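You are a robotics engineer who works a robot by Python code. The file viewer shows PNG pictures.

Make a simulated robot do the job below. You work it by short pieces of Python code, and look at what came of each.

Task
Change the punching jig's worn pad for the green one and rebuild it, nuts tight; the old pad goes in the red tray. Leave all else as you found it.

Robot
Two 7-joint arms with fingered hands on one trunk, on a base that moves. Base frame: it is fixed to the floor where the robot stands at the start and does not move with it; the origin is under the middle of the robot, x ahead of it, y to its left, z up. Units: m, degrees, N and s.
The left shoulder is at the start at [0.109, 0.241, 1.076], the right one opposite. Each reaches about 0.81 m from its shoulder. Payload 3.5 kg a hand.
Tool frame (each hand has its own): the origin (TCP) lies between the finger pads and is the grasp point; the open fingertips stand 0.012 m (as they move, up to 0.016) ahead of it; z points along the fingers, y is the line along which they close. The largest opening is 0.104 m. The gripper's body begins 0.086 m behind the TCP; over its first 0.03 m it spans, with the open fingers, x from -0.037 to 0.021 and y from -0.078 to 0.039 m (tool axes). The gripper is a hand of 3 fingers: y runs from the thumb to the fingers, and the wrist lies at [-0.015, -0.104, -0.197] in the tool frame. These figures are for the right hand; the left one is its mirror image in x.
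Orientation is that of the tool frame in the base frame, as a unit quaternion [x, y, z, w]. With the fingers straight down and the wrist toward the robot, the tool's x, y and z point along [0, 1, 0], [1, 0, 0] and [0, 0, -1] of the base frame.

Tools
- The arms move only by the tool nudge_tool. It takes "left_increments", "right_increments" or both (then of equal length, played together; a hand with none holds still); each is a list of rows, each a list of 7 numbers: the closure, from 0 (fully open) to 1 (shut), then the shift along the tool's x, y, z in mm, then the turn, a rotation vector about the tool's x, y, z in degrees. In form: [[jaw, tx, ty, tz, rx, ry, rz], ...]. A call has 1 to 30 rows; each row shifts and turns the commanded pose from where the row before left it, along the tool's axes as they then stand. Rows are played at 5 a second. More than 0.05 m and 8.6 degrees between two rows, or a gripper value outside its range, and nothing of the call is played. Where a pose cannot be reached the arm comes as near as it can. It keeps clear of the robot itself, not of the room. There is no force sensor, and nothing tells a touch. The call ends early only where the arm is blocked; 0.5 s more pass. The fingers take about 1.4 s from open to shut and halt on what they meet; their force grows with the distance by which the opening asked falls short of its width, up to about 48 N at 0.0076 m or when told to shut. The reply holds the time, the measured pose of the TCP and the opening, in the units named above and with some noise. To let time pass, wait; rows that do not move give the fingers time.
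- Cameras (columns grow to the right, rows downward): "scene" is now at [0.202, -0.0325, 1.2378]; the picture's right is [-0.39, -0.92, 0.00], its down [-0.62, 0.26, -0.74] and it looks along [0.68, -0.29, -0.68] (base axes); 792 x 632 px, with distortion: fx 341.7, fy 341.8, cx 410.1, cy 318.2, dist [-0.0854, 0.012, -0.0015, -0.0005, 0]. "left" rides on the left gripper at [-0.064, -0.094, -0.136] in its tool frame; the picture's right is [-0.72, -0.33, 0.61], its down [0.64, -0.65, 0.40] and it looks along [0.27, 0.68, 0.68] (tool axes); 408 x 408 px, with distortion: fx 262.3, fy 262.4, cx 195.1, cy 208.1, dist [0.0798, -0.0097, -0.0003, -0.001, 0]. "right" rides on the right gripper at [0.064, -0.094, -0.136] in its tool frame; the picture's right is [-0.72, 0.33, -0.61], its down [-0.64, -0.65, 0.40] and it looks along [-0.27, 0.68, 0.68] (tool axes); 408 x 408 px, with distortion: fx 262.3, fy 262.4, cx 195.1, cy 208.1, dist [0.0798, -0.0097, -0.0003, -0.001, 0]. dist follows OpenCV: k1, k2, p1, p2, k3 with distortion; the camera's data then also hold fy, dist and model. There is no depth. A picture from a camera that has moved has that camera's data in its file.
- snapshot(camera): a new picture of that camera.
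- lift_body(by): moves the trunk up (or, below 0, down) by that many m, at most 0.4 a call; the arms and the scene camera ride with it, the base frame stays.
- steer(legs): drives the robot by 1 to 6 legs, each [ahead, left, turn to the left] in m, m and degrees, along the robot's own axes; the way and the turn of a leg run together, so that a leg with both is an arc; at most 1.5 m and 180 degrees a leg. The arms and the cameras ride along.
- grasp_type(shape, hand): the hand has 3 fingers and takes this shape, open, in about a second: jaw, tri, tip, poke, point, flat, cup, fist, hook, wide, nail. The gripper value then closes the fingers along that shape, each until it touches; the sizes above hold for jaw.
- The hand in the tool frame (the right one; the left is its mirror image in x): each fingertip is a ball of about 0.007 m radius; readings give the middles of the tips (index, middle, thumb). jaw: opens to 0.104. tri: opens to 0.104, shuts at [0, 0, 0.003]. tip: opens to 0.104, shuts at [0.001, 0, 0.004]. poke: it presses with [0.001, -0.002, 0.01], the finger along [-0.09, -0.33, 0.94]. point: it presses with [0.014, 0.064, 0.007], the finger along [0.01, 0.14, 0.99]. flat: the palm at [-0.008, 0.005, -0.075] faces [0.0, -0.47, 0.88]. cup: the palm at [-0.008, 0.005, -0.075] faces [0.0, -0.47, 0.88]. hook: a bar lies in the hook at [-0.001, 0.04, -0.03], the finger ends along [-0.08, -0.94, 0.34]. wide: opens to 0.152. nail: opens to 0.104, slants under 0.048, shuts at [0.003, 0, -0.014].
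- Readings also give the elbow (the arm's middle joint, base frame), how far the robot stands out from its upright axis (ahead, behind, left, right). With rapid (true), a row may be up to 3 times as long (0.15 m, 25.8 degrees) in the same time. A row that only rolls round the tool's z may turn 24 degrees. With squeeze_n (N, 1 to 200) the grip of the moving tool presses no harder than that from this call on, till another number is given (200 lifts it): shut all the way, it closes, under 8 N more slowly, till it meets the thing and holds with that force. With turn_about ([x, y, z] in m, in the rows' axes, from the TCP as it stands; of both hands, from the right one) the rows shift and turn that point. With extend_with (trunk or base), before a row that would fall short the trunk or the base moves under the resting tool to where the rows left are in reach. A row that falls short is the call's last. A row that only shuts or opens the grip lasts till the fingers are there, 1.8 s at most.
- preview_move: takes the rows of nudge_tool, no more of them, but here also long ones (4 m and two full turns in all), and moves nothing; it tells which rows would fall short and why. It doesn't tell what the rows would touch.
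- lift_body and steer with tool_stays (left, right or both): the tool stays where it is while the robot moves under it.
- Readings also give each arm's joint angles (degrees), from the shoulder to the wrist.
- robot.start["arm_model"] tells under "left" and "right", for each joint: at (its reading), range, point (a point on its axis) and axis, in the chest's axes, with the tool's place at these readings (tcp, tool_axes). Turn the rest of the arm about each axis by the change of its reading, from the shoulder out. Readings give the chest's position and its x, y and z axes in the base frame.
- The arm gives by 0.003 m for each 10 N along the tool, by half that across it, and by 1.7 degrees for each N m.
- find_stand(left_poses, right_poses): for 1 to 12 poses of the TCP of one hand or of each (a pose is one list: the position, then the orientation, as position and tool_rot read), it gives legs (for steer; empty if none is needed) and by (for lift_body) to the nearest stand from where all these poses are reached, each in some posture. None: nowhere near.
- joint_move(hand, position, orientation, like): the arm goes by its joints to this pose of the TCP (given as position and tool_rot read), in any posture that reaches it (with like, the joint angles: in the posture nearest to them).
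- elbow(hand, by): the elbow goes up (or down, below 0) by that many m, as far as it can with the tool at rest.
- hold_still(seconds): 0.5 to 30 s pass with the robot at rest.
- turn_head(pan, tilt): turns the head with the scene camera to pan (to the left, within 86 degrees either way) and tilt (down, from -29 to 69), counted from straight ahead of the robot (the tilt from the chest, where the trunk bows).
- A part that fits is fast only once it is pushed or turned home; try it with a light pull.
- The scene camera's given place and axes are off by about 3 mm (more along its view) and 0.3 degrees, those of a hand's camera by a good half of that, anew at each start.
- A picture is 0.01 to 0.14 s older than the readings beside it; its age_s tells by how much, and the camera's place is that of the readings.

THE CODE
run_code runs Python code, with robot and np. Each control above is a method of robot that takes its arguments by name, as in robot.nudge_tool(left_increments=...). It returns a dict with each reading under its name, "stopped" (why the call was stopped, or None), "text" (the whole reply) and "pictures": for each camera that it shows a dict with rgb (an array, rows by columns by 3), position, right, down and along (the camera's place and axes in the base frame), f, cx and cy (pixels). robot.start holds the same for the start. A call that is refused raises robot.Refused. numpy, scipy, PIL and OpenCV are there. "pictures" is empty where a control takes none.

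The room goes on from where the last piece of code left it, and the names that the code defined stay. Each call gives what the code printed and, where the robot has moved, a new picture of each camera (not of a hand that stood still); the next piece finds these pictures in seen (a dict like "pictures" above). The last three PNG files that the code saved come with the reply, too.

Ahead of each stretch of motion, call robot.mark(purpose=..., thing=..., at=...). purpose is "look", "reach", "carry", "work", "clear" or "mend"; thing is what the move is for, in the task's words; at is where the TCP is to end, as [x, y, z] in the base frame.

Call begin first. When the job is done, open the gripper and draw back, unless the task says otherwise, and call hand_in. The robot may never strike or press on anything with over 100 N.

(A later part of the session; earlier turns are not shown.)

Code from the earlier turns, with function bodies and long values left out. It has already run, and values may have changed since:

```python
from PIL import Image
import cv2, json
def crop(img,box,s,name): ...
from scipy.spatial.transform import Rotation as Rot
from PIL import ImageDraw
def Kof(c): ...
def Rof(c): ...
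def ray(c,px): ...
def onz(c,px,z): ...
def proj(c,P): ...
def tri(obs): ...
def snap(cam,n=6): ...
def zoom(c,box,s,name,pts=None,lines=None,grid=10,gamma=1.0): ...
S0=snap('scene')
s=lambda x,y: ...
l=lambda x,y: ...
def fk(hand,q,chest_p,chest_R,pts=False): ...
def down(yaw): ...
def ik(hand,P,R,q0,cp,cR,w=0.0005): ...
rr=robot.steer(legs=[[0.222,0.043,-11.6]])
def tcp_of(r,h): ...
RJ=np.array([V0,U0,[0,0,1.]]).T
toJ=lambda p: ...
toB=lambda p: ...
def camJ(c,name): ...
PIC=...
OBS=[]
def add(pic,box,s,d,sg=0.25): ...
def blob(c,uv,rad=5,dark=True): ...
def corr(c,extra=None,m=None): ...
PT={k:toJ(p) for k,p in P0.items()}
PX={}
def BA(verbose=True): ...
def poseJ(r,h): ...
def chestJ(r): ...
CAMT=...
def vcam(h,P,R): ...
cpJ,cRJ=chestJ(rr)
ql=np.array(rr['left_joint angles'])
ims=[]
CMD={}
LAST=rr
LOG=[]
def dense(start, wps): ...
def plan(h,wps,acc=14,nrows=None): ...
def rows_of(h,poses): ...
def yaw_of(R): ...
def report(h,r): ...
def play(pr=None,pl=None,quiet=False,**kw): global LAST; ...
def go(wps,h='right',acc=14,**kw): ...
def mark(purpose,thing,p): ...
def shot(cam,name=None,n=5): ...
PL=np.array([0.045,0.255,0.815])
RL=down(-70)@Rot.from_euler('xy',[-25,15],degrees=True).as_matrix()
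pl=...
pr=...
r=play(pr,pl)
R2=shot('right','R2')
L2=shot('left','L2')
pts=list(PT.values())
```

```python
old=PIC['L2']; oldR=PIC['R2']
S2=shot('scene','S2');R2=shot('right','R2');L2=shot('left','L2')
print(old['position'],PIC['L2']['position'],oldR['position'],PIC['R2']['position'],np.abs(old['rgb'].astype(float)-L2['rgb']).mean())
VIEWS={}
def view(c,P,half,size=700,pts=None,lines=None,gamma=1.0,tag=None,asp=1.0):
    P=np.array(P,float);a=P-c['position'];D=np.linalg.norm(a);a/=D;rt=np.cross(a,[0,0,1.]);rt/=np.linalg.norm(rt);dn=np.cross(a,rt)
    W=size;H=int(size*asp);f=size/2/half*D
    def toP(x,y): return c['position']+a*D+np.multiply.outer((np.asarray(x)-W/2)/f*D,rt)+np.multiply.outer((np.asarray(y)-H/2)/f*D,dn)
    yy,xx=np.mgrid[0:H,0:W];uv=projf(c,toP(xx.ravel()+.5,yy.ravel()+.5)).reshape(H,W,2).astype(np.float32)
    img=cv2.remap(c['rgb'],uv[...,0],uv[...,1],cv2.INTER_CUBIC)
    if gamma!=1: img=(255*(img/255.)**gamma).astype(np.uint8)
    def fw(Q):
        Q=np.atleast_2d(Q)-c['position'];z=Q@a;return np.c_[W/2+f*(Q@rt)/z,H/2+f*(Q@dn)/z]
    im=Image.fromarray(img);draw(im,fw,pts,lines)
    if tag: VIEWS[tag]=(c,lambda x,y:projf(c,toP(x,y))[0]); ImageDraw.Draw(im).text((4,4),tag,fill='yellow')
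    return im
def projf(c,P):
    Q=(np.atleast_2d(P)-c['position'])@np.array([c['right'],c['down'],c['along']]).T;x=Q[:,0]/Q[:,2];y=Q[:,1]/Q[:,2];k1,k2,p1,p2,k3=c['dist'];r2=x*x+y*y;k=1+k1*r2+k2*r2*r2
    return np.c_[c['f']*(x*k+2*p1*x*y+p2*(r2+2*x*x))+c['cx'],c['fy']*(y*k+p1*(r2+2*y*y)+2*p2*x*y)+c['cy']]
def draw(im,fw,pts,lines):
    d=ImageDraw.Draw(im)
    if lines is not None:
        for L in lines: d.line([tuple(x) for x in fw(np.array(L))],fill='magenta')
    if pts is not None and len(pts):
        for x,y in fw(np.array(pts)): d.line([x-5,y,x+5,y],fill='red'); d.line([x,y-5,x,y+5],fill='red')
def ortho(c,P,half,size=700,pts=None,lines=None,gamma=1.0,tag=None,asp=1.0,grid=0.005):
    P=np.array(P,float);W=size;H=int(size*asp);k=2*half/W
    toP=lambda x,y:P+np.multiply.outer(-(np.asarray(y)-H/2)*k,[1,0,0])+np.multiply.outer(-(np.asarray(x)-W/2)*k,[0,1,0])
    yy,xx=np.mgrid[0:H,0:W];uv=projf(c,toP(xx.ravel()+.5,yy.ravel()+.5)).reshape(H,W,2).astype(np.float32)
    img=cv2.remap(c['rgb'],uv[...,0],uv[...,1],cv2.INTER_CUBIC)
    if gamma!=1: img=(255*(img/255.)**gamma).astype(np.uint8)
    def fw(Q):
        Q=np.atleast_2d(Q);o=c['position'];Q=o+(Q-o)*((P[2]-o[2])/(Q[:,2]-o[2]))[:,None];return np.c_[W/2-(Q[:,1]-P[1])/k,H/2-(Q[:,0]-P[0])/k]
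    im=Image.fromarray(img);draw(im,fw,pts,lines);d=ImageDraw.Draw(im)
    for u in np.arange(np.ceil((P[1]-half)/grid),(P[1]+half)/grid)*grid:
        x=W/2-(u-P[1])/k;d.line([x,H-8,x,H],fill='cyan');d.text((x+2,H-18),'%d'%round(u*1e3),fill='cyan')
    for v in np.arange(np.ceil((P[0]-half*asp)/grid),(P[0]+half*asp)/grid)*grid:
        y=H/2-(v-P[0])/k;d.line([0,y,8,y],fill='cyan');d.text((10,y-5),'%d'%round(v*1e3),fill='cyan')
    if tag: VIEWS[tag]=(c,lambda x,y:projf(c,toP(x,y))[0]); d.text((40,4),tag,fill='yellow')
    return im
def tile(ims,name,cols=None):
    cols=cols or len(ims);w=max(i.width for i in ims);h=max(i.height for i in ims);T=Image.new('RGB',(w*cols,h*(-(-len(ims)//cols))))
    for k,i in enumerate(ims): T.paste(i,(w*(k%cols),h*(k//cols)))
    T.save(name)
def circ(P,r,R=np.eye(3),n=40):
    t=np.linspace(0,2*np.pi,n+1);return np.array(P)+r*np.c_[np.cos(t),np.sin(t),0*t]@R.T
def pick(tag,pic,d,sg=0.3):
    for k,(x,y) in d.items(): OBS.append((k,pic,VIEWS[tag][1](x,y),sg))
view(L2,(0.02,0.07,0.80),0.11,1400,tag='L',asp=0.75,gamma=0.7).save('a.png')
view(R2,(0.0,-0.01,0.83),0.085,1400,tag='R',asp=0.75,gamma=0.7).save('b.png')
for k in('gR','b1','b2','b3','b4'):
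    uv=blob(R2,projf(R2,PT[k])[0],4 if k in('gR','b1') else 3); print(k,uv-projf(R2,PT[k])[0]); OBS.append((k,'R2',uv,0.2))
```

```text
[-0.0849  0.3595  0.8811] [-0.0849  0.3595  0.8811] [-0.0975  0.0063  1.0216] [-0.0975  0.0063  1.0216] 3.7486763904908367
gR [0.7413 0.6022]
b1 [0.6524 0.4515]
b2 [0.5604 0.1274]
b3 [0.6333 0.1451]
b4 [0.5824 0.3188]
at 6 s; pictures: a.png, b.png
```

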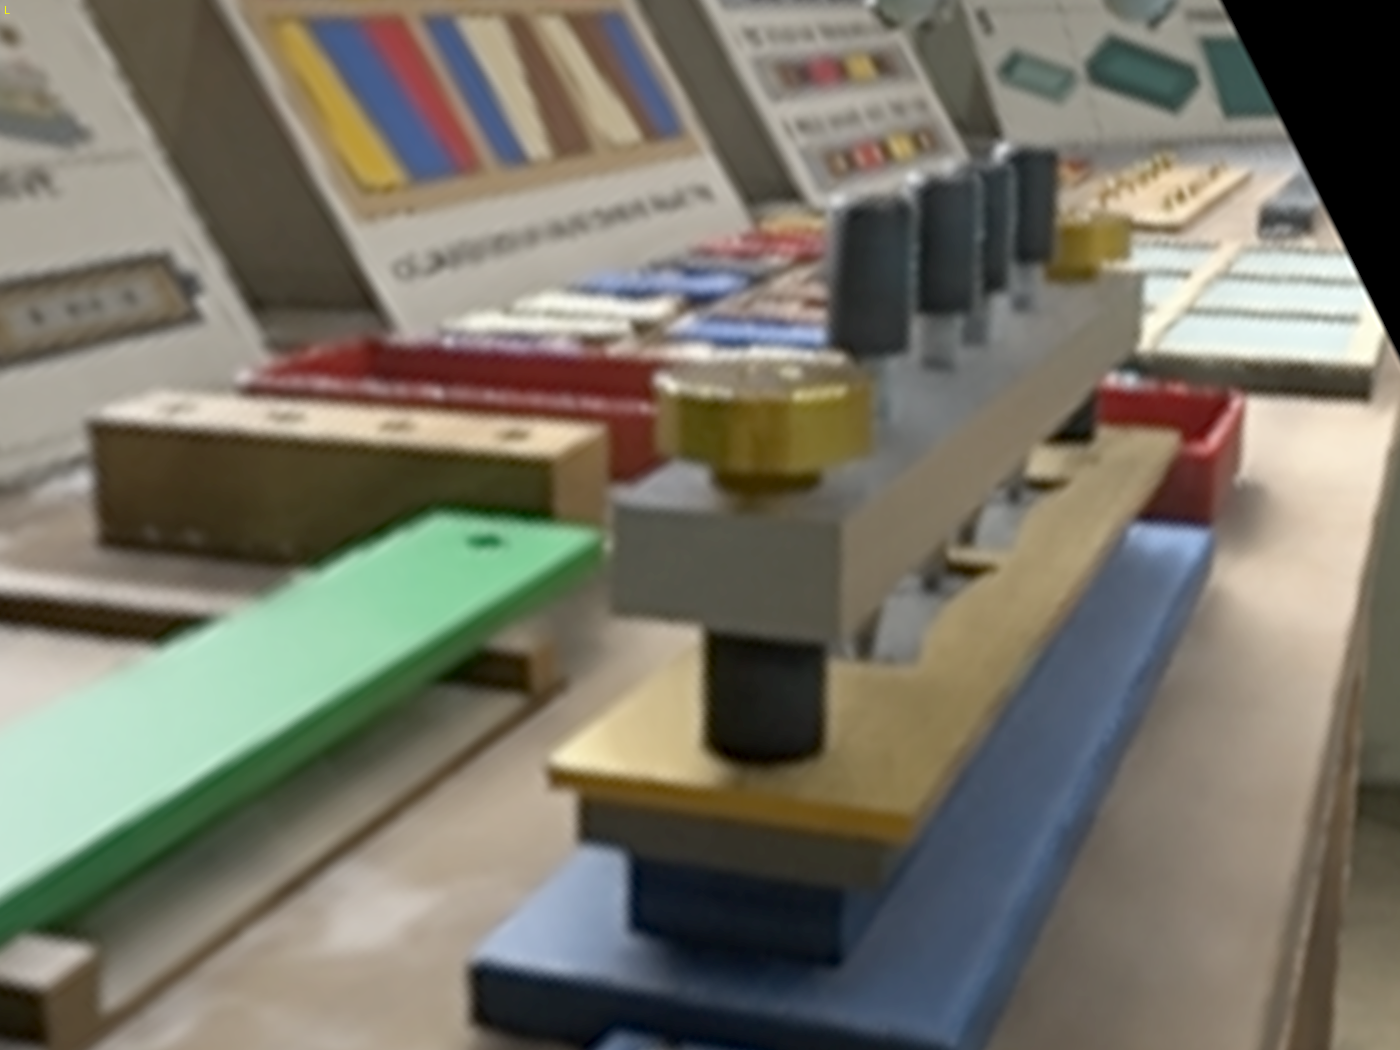

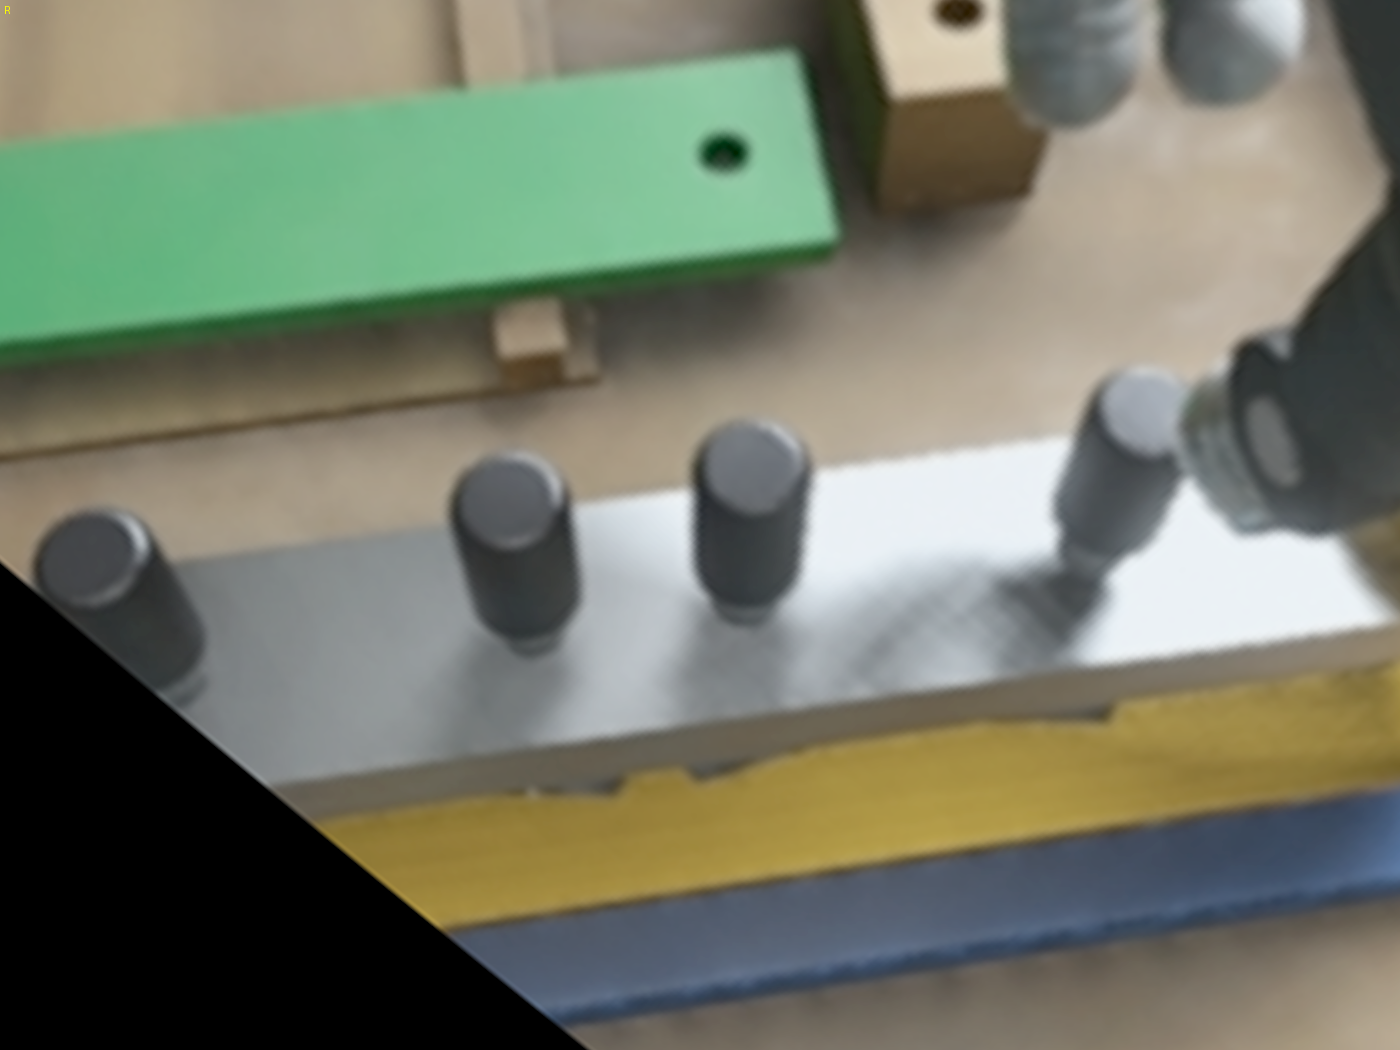

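```python
pick('R','R2',dict(p1=(94,557),p2=(510,498),p3=(752,467),p4=(1143,411)),0.3)
pick('R','R2',dict(gc_fr=(796,47),gc_nr=(840,238),blk_nl=(893,100)),0.5)
pick('L','L2',dict(gR=(484,541),b1=(514,434),b2=(398,426),b3=(285,416),b4=(176,408),p1=(871,199),studL=(765,373)),0.4)
pick('L','L2',dict(gc_fr=(436,510),gc_nr=(604,532),blk_nl=(553,458),blk_nr=(607,425),blk_fl=(88,420),bar_nl=(842,518),bar_nr=(1142,272),y_nl=(910,820),y_nr=(1180,432),base_nr=(1213,533)),0.6)
uv=blob(L2,(223,254),5);OBS.append(('gL','L2',uv,0.3))
BA()
def fix(n): return corr(PIC[n],PX.get(n))
L2=fix('L2');R2=fix('R2');print(PX['L2']*1e3,PX['R2']*1e3)
# heights at the left end, on the plane u=0.1245
def onu(c,px,u):
    o,d=ray(c,px);return o+d*(u-o[1])/d[1]
for k,(x,y) in dict(bar_tf=(613,503),bar_tn=(842,518),bar_bf=(612,612),bar_bn=(838,642),y_tf=(550,768),y_tn=(910,820),y_bn=(908,838),pad_tf=(578,793),pad_bf=(580,838),pad_bn=(880,885),anv_f=(632,930),anv_n=(842,965)).items():
    print(k,(onu(L2,VIEWS['L'][1](x,y),0.1245)*1e3).round(1))
for k,(x,y) in dict(nut_l=(658,385),nut_r=(874,395),nut_bl=(663,455),nut_br=(872,455),col_l=(713,485),col_r=(822,485),sp_l=(705,740),sp_r=(827,742)).items():
    print(k,(onu(L2,VIEWS['L'][1](x,y),0.1075)*1e3).round(1))
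for k,(x,y) in dict(p1_l=(830,205),p1_r=(912,205),p1_bl=(832,345),p1_br=(908,345)).items():
    print(k,(onu(L2,VIEWS['L'][1](x,y),0.0575)*1e3).round(1))
tips=[CMD['right'][0]+CMD['right'][1]@np.array(t) for t in LAST['right_fingertips']]
def ball(c,P,r):
    a=P-c['position'];a/=np.linalg.norm(a);x=np.cross(a,[0,0,1.]);x/=np.linalg.norm(x);return circ(P,r,np.array([x,np.cross(a,x),a]).T)
tile([view(c,CMD['right'][0],0.045,700,lines=[ball(c,t,0.007) for t in tips],gamma=0.7) for c in(R2,L2)],'a.png')
```

```text
rms 0.4738079039375901
scene [1.75 2.11 0.81] [0.29 0.13 0.3 ]
right [ 0.78 -0.66 -0.18] [-0.   -0.15  0.02]
left [ 0.58  0.88 -2.8 ] [-0.05  0.04  0.06]
b1 [121.1 -78.  776.7] [0.8 0.9 1.2]
b2 [153.1 -78.2 776.7] [0.8 0.9 1.2]
b3 [185.1 -78.6 776.6] [0.9 0.9 1.2]
b4 [217.4 -79.  776.5] [1.  0.9 1.3]
bar_nl [-18.8 123.1 816.5] [0.8 1.  1.1]
bar_nr [ -22.  -125.1  816.2] [0.9 1.1 1.4]
base_nl [-38.9 132.2 754.1] [1.9 1.  3.6]
base_nr [ -41.  -133.3  752.9] [0.9 1.2 1.5]
blk_fl [234.7 -63.5 776.1] [1.4 1.1 1.5]
blk_fr [234.9 -95.1 776.3] [2.7 1.2 2.4]
blk_nl [103.7 -61.8 776.1] [1.  1.  1.4]
blk_nr [102.6 -93.1 776.8] [1.  1.  1.4]
gL [111.9 183.  762.3] [0.7 0.8 1.1]
gR [107.4 -32.3 762.6] [0.7 0.8 1.2]
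gc_fl [133.6 199.3 761.7] [4.7 1.3 5.2]
gc_fr [128.4 -49.9 763.6] [1.  1.  1.4]
gc_nl [ 90.  200.3 761.5] [3.9 1.2 4.8]
gc_nr [ 85.3 -49.4 762.3] [0.9 0.9 1.4]
p1 [ -4.   56.9 849.8] [0.7 0.8 1.1]
p2 [ -4.   12.  849.4] [0.7 0.8 1.1]
p3 [ -4.6 -15.  849.5] [0.7 0.8 1.1]
p4 [ -5.1 -59.7 849.8] [0.7 0.8 1.1]
railL_f [246.3 154.6 754.4] [2.6 1.2 2.4]
railL_n [ 82.  157.1 749.8] [4.2 1.2 5.1]
railR_f [242.4   6.  755.7] [2.7 1.2 2.4]
scrL [ -1.6 144.8 746. ] [2.4 1.  4. ]
scrR [  -6.1 -148.   746.7] [1.2 1.  2.2]
studL [ -3.3 106.4 831.5] [0.6 0.8 1.1]
studR [  -6.  -109.   831.3] [0.7 0.8 1.2]
tab_c [-69.4 232.6 735.8] [2.2 1.3 4.1]
tray_fl [ 261.8 -174.2  763.4] [5.2 1.4 3.9]
tray_nl [ -33.6 -170.3  763.1] [1.3 1.1 2.4]
tray_nr [ -35.2 -249.9  765. ] [1.6 1.5 2.9]
y_nl [-29.  123.7 777.4] [0.8 1.  1.2]
y_nr [ -32.8 -124.9  778.4] [1.  1.2 1.4]
[-0.0981  0.18   -0.1062  0.0558 -0.1496  0.3063] [-0.2821  0.1235  0.0969  0.0754 -0.1298 -0.044 ]
bar_tf [ 11.7 124.5 816.4]
bar_tn [-19.3 124.5 817.1]
bar_bf [ 12.  124.5 801.5]
bar_bn [-19.1 124.5 800.8]
y_tf [ 21.4 124.5 778.3]
y_tn [-29.1 124.5 777.8]
y_bn [-28.9 124.5 775.3]
pad_tf [ 17.3 124.5 775.2]
pad_bf [ 17.2 124.5 768.6]
pad_bn [-25.3 124.5 768.2]
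anv_f [  9.6 124.5 756. ]
anv_n [-20.4 124.5 755.9]
nut_l [ 11.8 107.5 829. ]
nut_r [-18.6 107.5 829.6]
nut_bl [ 11.1 107.5 819.3]
nut_br [-18.5 107.5 821.5]
col_l [  3.8 107.5 815.6]
col_r [-11.7 107.5 816.9]
sp_l [  5.  107.5 778.4]
sp_r [-12.9 107.5 780.4]
p1_l [  2.3  57.5 849. ]
p1_r [-10.7  57.5 849.4]
p1_bl [  1.7  57.5 827.1]
p1_br [-10.6  57.5 827.8]
at 6 s; pictures: a.png
```

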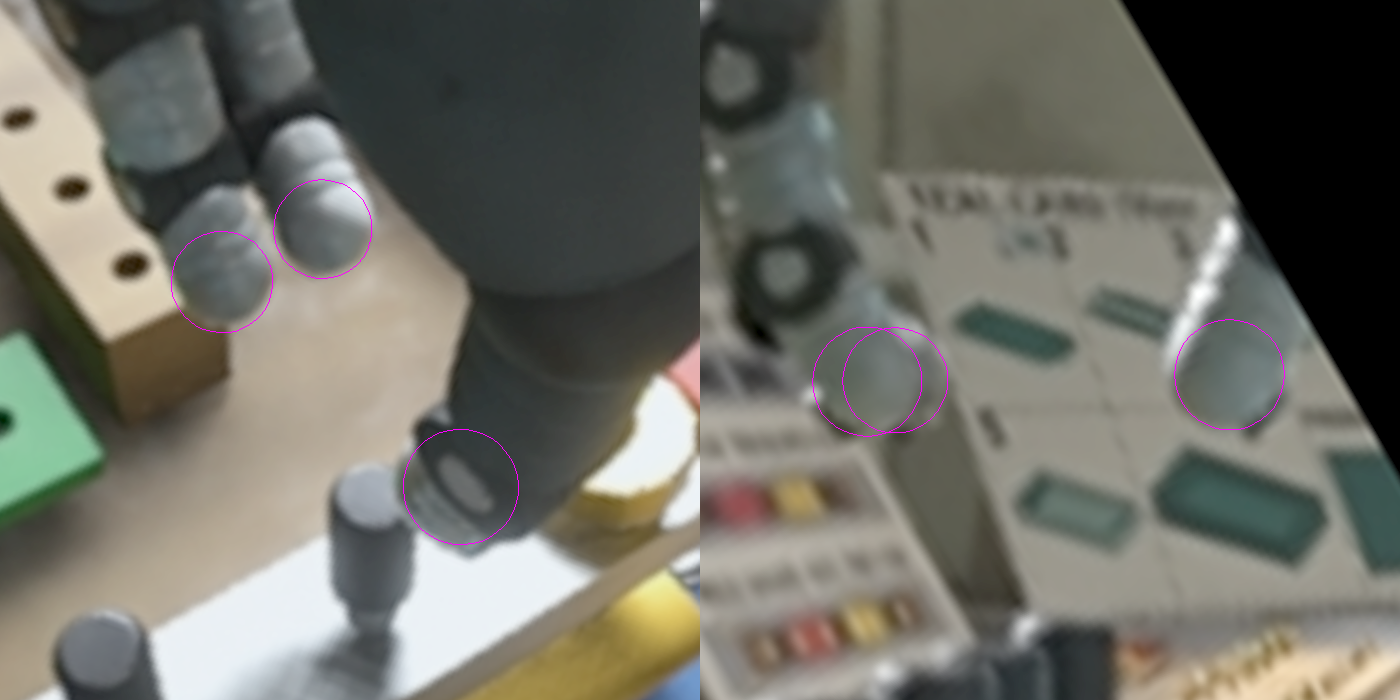

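```python
OFFP=np.array([-0.0026,0.0015,0.004])   # punch head's middle in the tool frame
def tcp_for(P,R,off): return np.array(P)-R@off
def grip(j,n=None,h='right',rows=1):
    kw={} if n is None else dict(squeeze_n=n)
    pp=[(CMD[h][0],CMD[h][1],j)]*rows
    r=play(pp,None,**kw) if h=='right' else play(None,pp,**kw); print('tips',r[h+'_fingertips']); return r
GP={}
GP['p4']=tcp_for([PT['p4'][0],PT['p4'][1],0.8385],down(0),OFFP)
mark("reach","punch",GP['p4'])
go([dict(p=GP['p4']+[0,0,0.025],jaw=0.76,v=25),dict(p=GP['p4'],jaw=0.78,v=15)])
grip(1.0,12)
R3=shot('right','R3');L3=shot('left')
def tipsJ(r=None,h='right'): return [CMD[h][0]+CMD[h][1]@np.array(t) for t in (r or LAST)[h+'_fingertips']]
tile([view(c,CMD['right'][0]-[0,0,.01],0.04,700,lines=[ball(c,t,0.007) for t in tipsJ()]+[circ(PT['p4'],0.0065)],gamma=0.7) for c in(R3,L3)],'a.png')
```

```text
right t 6.7 cmd [ -6.6 -57.1 842.5] yaw 0.0 err [ 1.   1.5 -0.1] [-0.16 -0.02 -0.01] open 0.0215 q [62.0, 55.3, -52.7, 142.3, 39.8, -96.8, 69.1] stopped None
right t 7.8 cmd [ -6.6 -57.1 842.5] yaw 0.0 err [ 0.8  1.5 -0.2] [ 0.    0.   -0.01] open 0.0053 q [62.0, 55.3, -52.7, 142.4, 39.8, -96.8, 69.1] stopped None
tips [[0.006, 0.0071, 0.004], [-0.011, 0.0099, 0.0042], [0.0006, -0.012, 0.003]]
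at 8 s; pictures: scene, right, a.png
```

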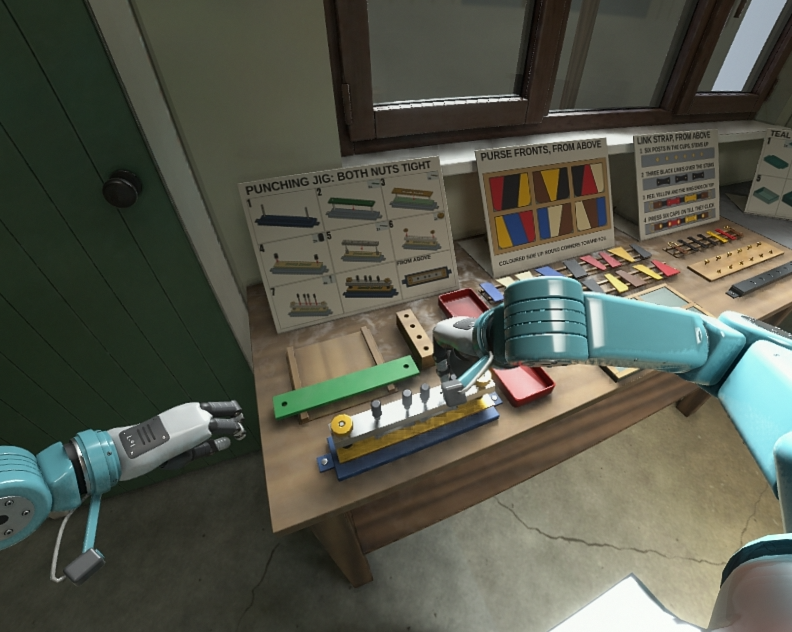

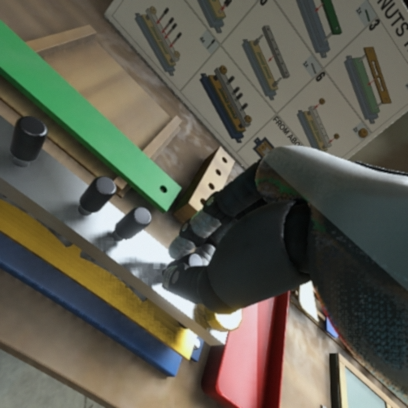

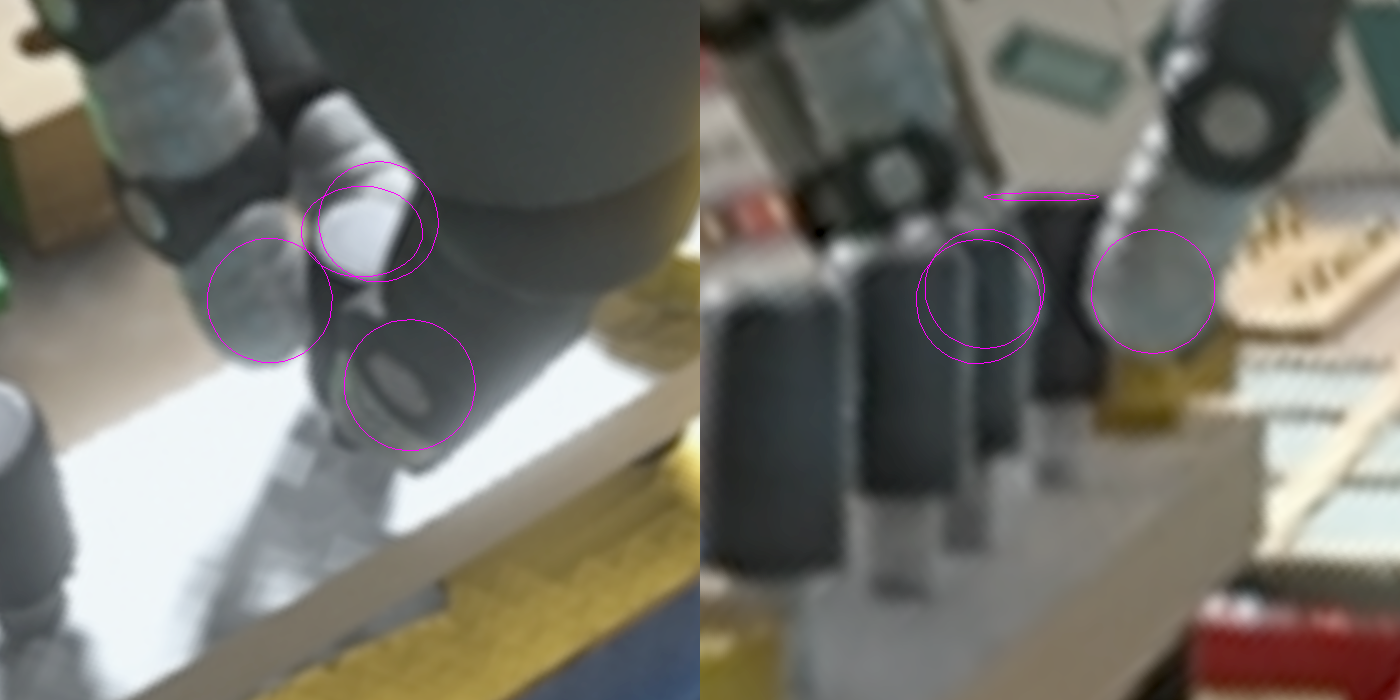

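```python
def est(h='right',r=None,c=None):
    r=r or LAST;p,R=poseJ(r,h);p2,R2=fk(h,r[h+'_joint angles'],*chestJ(r));s='read %s fk %s'%(((p-CMD[h][0])*1e3).round(1),((p2-CMD[h][0])*1e3).round(1))
    if c is not None: s+=' cam %s %s'%(((c['position']-CMD[h][1]@CAMT[h][0]-CMD[h][0])*1e3).round(1),Rot.from_matrix(Rof(c)@(CMD[h][1]@CAMT[h][1]).T).as_rotvec(degrees=True).round(2))
    print(s)
est(c=PIC['R3'])
mark("carry","punch",GP['p4']+[0,0,0.062])
go([dict(p=GP['p4']+[0,0,0.062],v=15)],acc=8)
R4=shot('right','R4');L4=shot('left');S4=shot('scene');est(c=PIC['R4'])
print(LAST['right_fingertips'])
def axis_line(off,l0=-0.011,l1=0.07): return [CMD['right'][0]+CMD['right'][1]@(off+[0,0,z]) for z in(l0,l1)]
tile([view(c,CMD['right'][0]-[0,0,.04],0.04,500,asp=1.6,lines=[axis_line(OFFP)],gamma=0.7) for c in(R4,L4,S4)],'a.png')
```

```text
read [ 0.8  1.5 -0.2] fk [-0.6  0.5  1. ] cam [-0.8  1.7  0.8] [ 0.    0.09 -0.04]
right t 9.5 cmd [ -6.6 -57.1 904.5] yaw 0.0 err [0.6 1.  0.7] [ 0.    0.   -0.01] open 0.004 q [72.1, 53.1, -47.3, 142.6, 52.6, -105.0, 69.3] stopped None
read [0.6 1.  0.7] fk [-0.7  0.2  1.2] cam [0.2 1.4 1.2] [ 0.04 -0.08  0.02]
[[0.0064, 0.006, 0.0034], [-0.011, 0.0099, 0.0042], [0.0008, -0.0108, 0.0026]]
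at 10 s; pictures: scene, right, a.png
```

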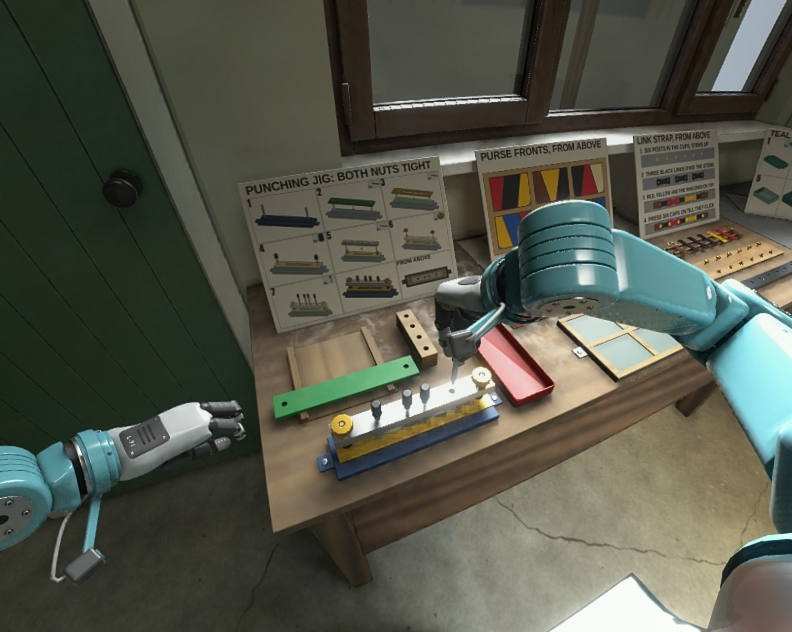

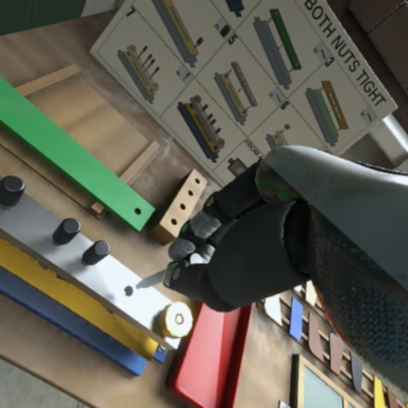

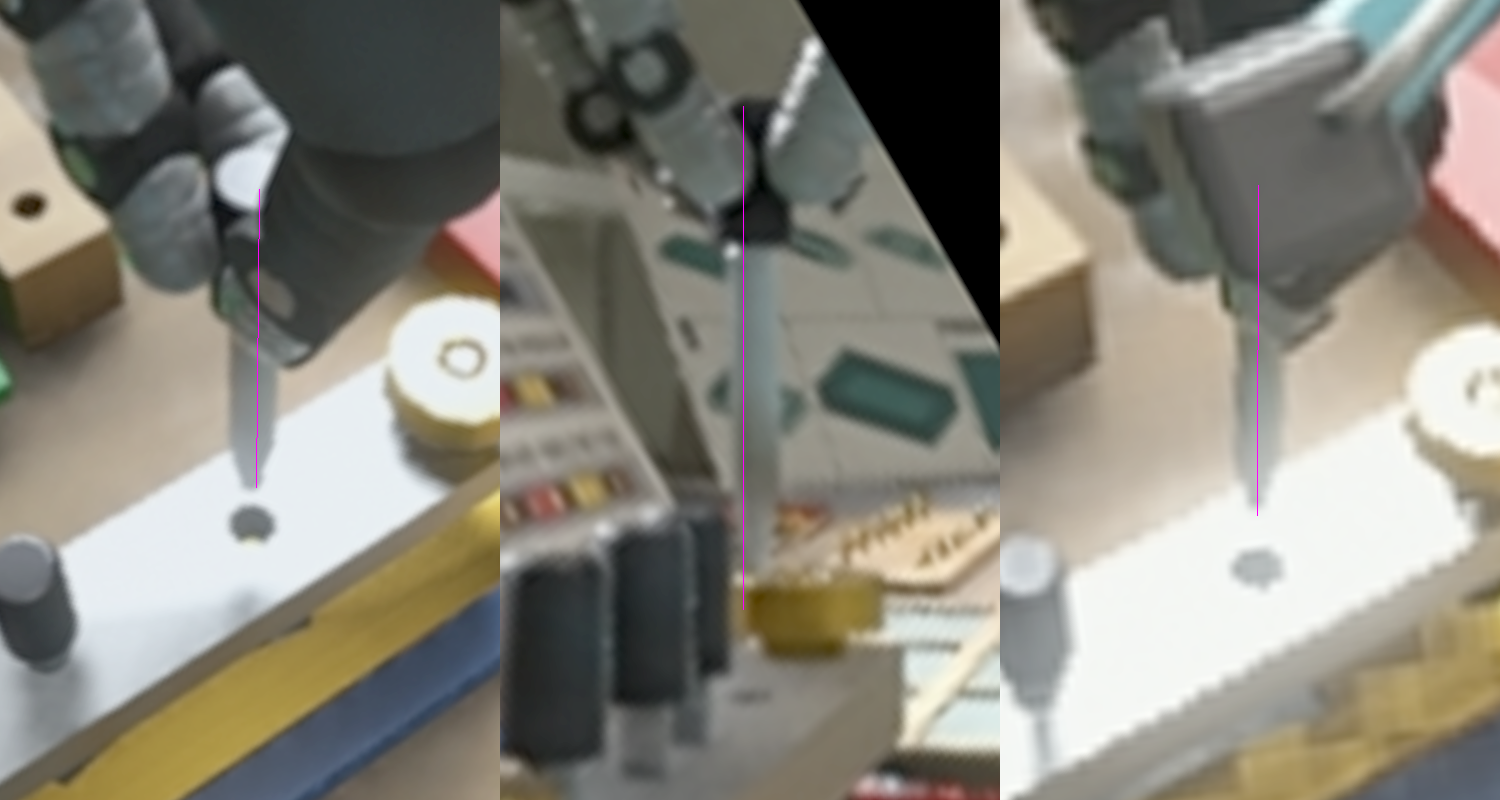

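```python
def toolcam(c,h='right'):
    # the hand camera expressed in its own tool frame (free of pose noise)
    d=dict(c); d['position']=CAMT[h][0].copy(); d['right'],d['down'],d['along']=CAMT[h][1].T; return corr(d)
view(R4,CMD['right'][0]-[0,0,.04],0.04,500,asp=1.6,tag='R')
px=VIEWS['R'][1](252,488); print(px,onz(toolcam(R4),px,0.074)*1e3, onz(R4,VIEWS['R'][1](251,524),0.8165)*1e3)
OBS.append(('h4','R4',VIEWS['R'][1](251,524),0.25)); PT['h4']=np.r_[PT['p4'][:2],0.8165]
TIP=np.array([-0.0006,-0.0017,0.074]); YB=60
H=tcp_for(PT['b4']+[0,0,0.008],down(YB),TIP)
mark("carry","punch",H-[0,0,0.035])
go([dict(p=H+[-0.01,0,0.035],R=down(YB),r=0.04),dict(p=H,v=20)])
R5=shot('right','R5');L5=shot('left');S5=shot('scene');est(c=PIC['R5'])
print(LAST['right_fingertips'])
def held(off): return CMD['right'][0]+CMD['right'][1]@off
tile([view(c,PT['b4']+[0,0,.015],0.03,500,asp=1.6,pts=[held(TIP),PT['b4'],PT['b3']],gamma=0.7,tag=t) for c,t in((R5,'R'),(L5,'L'),(S5,'S'))],'a.png')
```

```text
[135.8513 286.9767] [-2.9709  0.8017 74.    ] [ -4.7408 -58.6117 816.5   ]
right t 12.4 cmd [217.7 -77.2 858.5] yaw 60.0 err [ 0.8 -0.9  0.5] [0.13 0.09 0.02] open 0.0062 q [83.5, 30.6, -47.1, 57.4, 82.6, -78.0, -43.8] stopped None
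read [ 0.8 -0.9  0.5] fk [-0.4 -0.6  0.5] cam [ 1.2 -1.7  0.1] [ 0.14  0.13 -0.  ]
[[0.0057, 0.0058, 0.0034], [-0.0123, 0.0101, 0.0041], [-0.0001, -0.0104, 0.0018]]
at 12 s; pictures: scene, right, a.png
```

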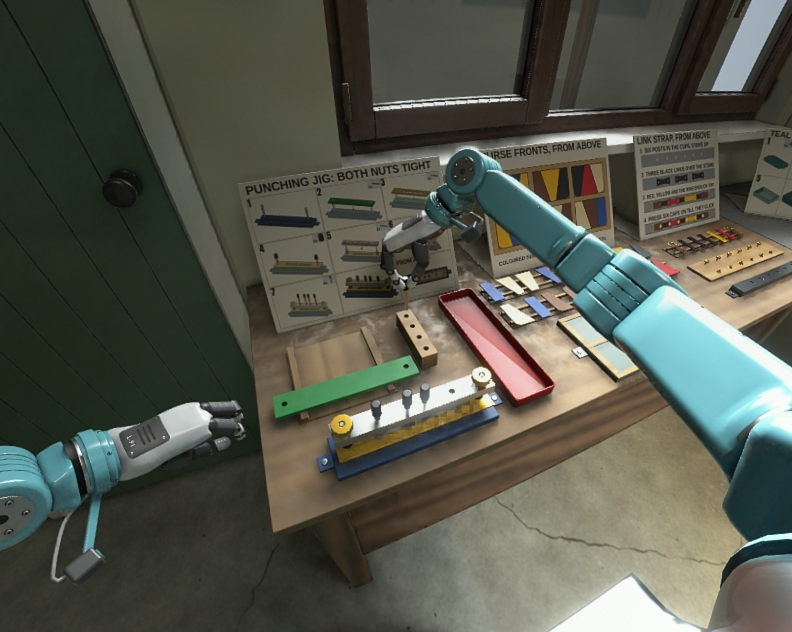

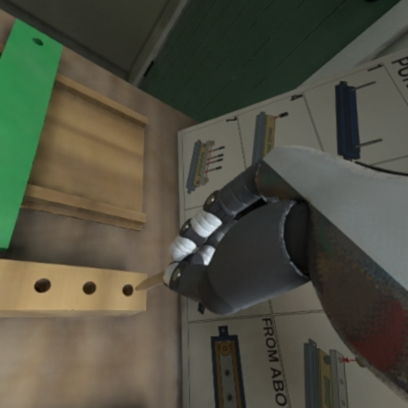

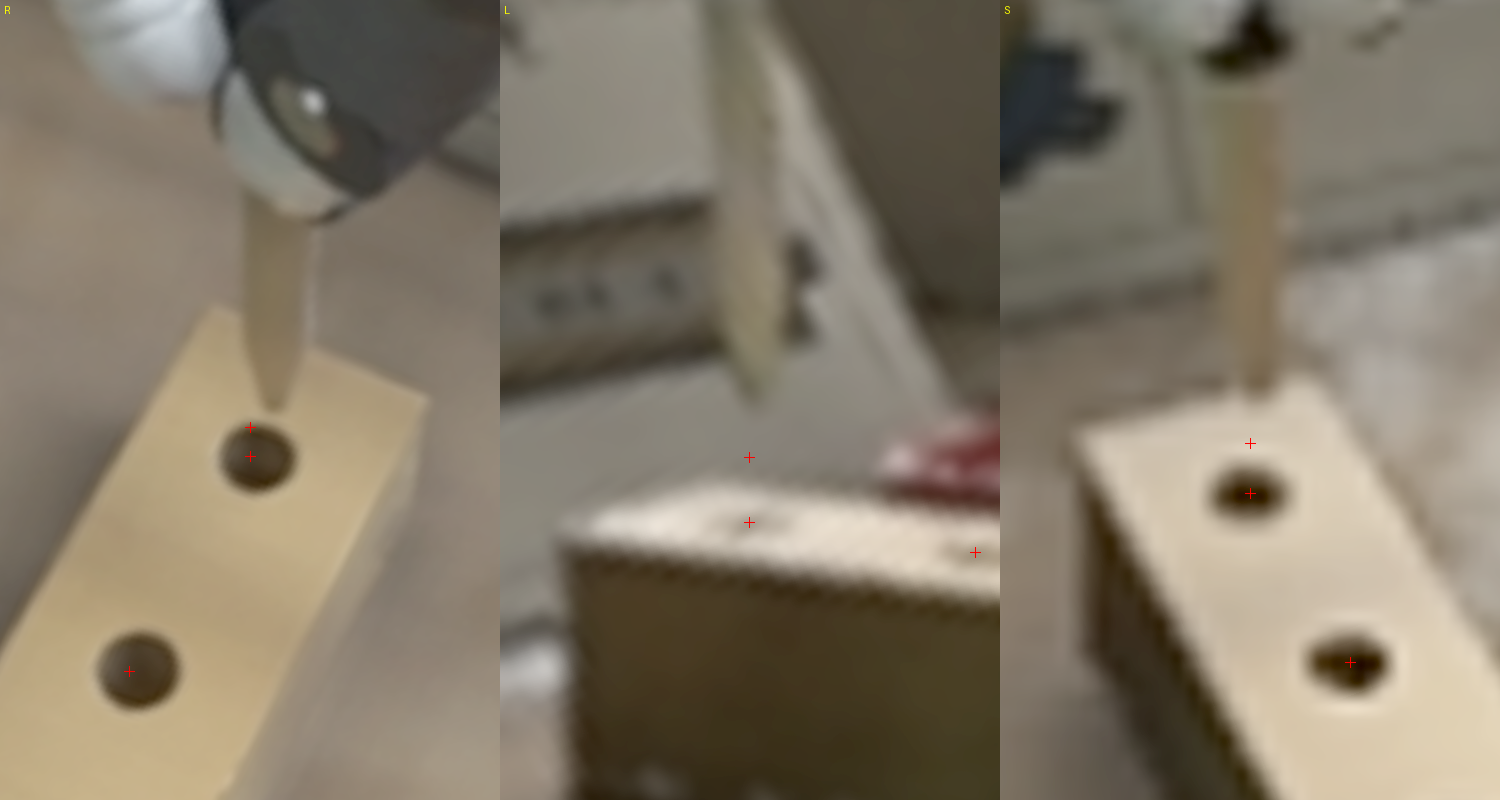

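```python
def triv(d): 
    P,e=tri([(VIEWS[t][0],VIEWS[t][1](*xy)) for t,xy in d.items()]); return P,np.round(e,2).tolist()
tip,e=triv(dict(R=(275,408),L=(258,402),S=(258,398)));hole,e2=triv(dict(R=(258,458),L=(249,522),S=(249,493)))
print(tip*1e3,e,hole*1e3,e2,CMD['right'][1].T@(tip-CMD['right'][0])*1e3)
for k in('b2','b3','b4'): OBS.append((k,'R5',blob(R5,projf(R5,PT[k])[0],8),0.2))
OBS.append(('b1','R5',None,0)); OBS.pop()
OBS.append(('gL','R5',blob(R5,projf(R5,PT['gL'])[0],6),0.25))
d=hole-tip; d[2]=0; print(d*1e3)
h0=tip[2]-hole[2]; P=CMD['right'][0]+d
go([dict(p=P-[0,0,h0-0.004],v=8,r=0.003),dict(p=P-[0,0,h0+0.022],v=8)],acc=5)
R6=shot('right');L6=shot('left');S6=shot('scene');est(c=R6);print(LAST['right_fingertips'])
tile([view(c,PT['b4']+[0,0,.015],0.03,500,asp=1.6,pts=[PT['b4'],PT['b3']],gamma=0.7,tag=t) for c,t in((R6,'R'),(L6,'L'),(S6,'S'))],'a.png')
```

```text
[218.1819 -81.3273 790.6337] [[0.1, -0.82], [0.03, 0.2], [0.44, -0.08]] [217.8811 -79.5323 776.2189] [[0.13, -0.48], [0.11, 0.07], [0.2, -0.1]] [-2.4696 -3.296  67.8983]
[-0.3007  1.7951  0.    ]
right t 13.9 cmd [217.4 -75.4 822.1] yaw 60.0 err [ 1.6 -0.3  0.8] [ 0.11 -0.02  0.02] open 0.0049 q [79.9, 29.9, -47.1, 56.5, 81.7, -74.7, -45.9] stopped None
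read [ 1.6 -0.3  0.8] fk [-0.6 -0.   0.7] cam [1.8 0.7 0.5] [0.15 0.23 0.09]
[[0.0057, 0.0058, 0.0034], [-0.0106, 0.0097, 0.0047], [-0.0001, -0.0096, 0.0028]]
at 14 s; pictures: scene, right, a.png
```

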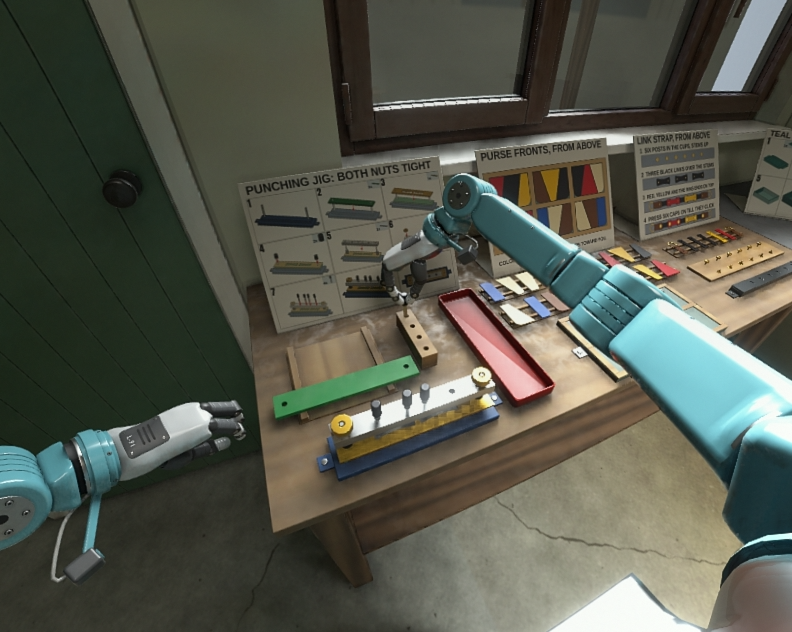

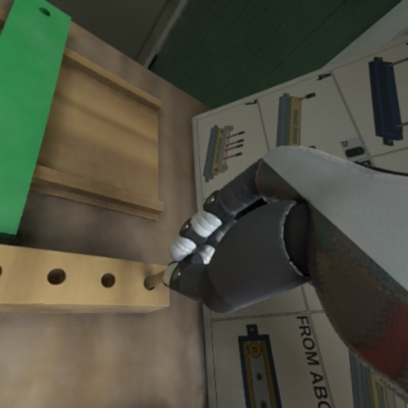

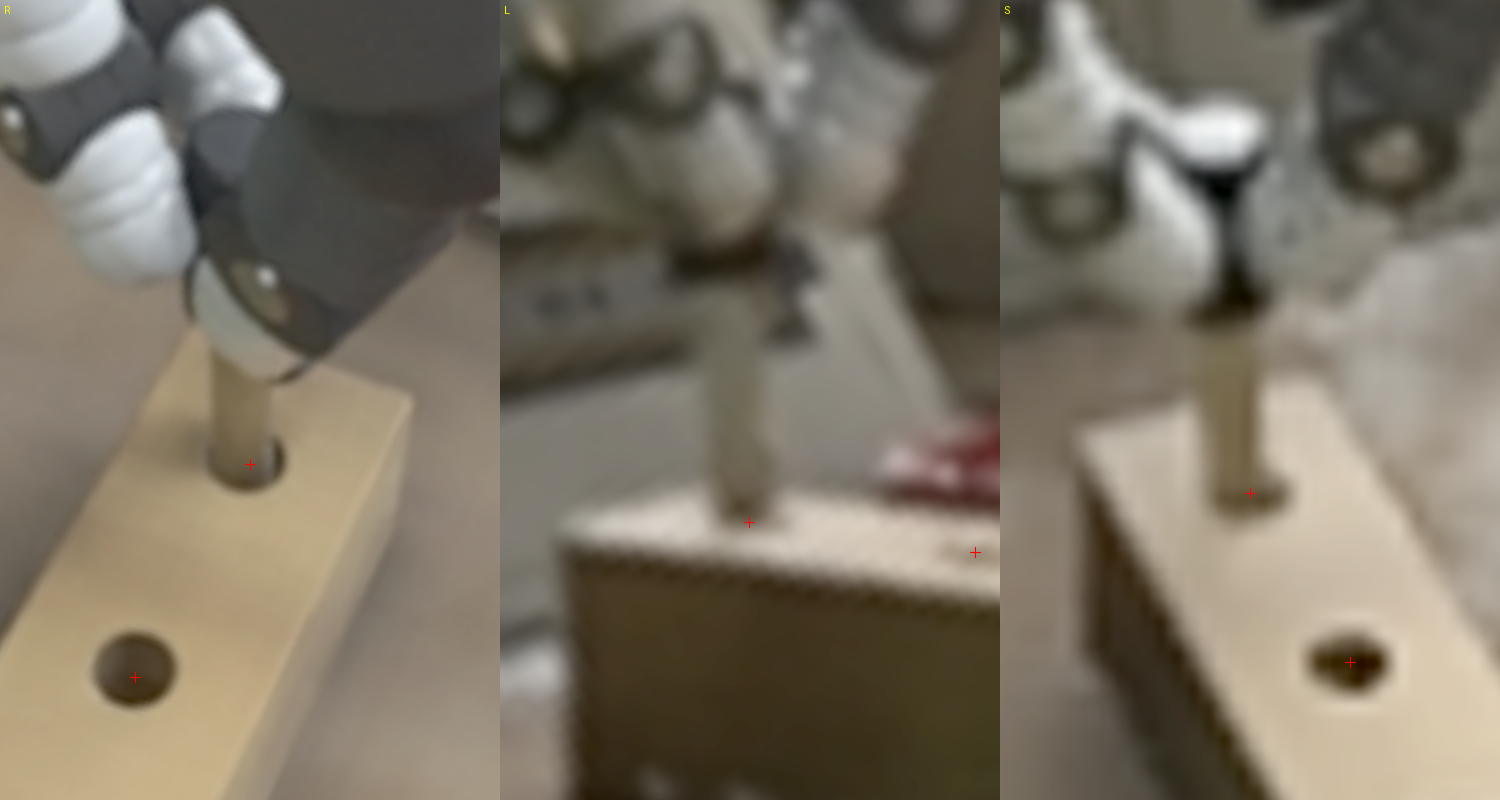

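```python
for c in (L3,L4,L5,L6,S4,S5,S6): print(c['position'],c['along'])
P=CMD['right'][0]+[-0.0022,-0.0024,-0.006]
go([dict(p=P,v=6)],acc=5); REL={'b4':P.copy()}
GP['p3']=tcp_for([PT['p3'][0],PT['p3'][1],0.8385],down(0),np.array([-0.002,0,0.004]))
mark("clear","punch",P+[0,0,0.04])
pp=[(P,down(YB),0.82)]+plan('right',[dict(p=P,jaw=0.82)])[:0]
play(pp)
mark("reach","next punch",GP['p3']+[0,0,0.03])
go([dict(p=P+[0,0,0.045],v=25,r=0.025),dict(p=GP['p3']+[0.03,0,0.05],R=down(0),jaw=0.78,r=0.03),dict(p=GP['p3']+[0,0,0.03],v=25)])
R7=shot('right','R7');L7=shot('left');S7=shot('scene');est(c=PIC['R7']);PIC['R7']['cmd']=list(CMD['right'])
tile([view(R7,PT['p3']-[0,0,.01],0.045,700,pts=[PT[k] for k in('p1','p2','p3','h4')],gamma=0.7,tag='R'),view(L7,PT['b4']+[0,0,.025],0.04,700,pts=[PT['b4'],PT['b3']],gamma=0.7,tag='L')],'a.png')
```

```text
[-0.0865  0.3622  0.8809] [ 0.6397 -0.7287 -0.2444]
[-0.0865  0.362   0.8809] [ 0.6397 -0.7287 -0.2444]
[-0.0864  0.3621  0.881 ] [ 0.6397 -0.7287 -0.2444]
[-0.0865  0.3622  0.8809] [ 0.6397 -0.7287 -0.2444]
[-0.2587  0.1157  1.2365] [ 0.6802 -0.2912 -0.6727]
[-0.2587  0.1157  1.2365] [ 0.6801 -0.2912 -0.6728]
[-0.2587  0.1157  1.2365] [ 0.6801 -0.2913 -0.6727]
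right t 15.0 cmd [215.2 -77.8 816.1] yaw 60.0 err [ 0.7  0.6 -0.6] [ 0.11 -0.02  0.02] open 0.0053 q [78.9, 30.4, -46.9, 57.1, 81.7, -74.2, -46.2] stopped None
right t 16.2 cmd [215.2 -77.8 816.1] yaw 60.0 err [ 1.2  0.6 -0.2] [ 0.11 -0.02  0.02] open 0.0202 q [79.0, 30.3, -46.9, 56.9, 81.7, -74.2, -46.3] stopped None
right t 19.2 cmd [ -4.6 -13.  872.5] yaw -0.0 err [ 0.1 -0.9  0.5] [-0.25  0.06  0.15] open 0.0236 q [73.4, 45.3, -58.3, 141.0, 43.8, -106.4, 75.2] stopped None
read [ 0.1 -0.9  0.5] fk [-1.6 -1.6  0.8] cam [-1.  -1.   0.1] [-0.13  0.12 -0.05]
at 19 s; pictures: scene, right, a.png
```

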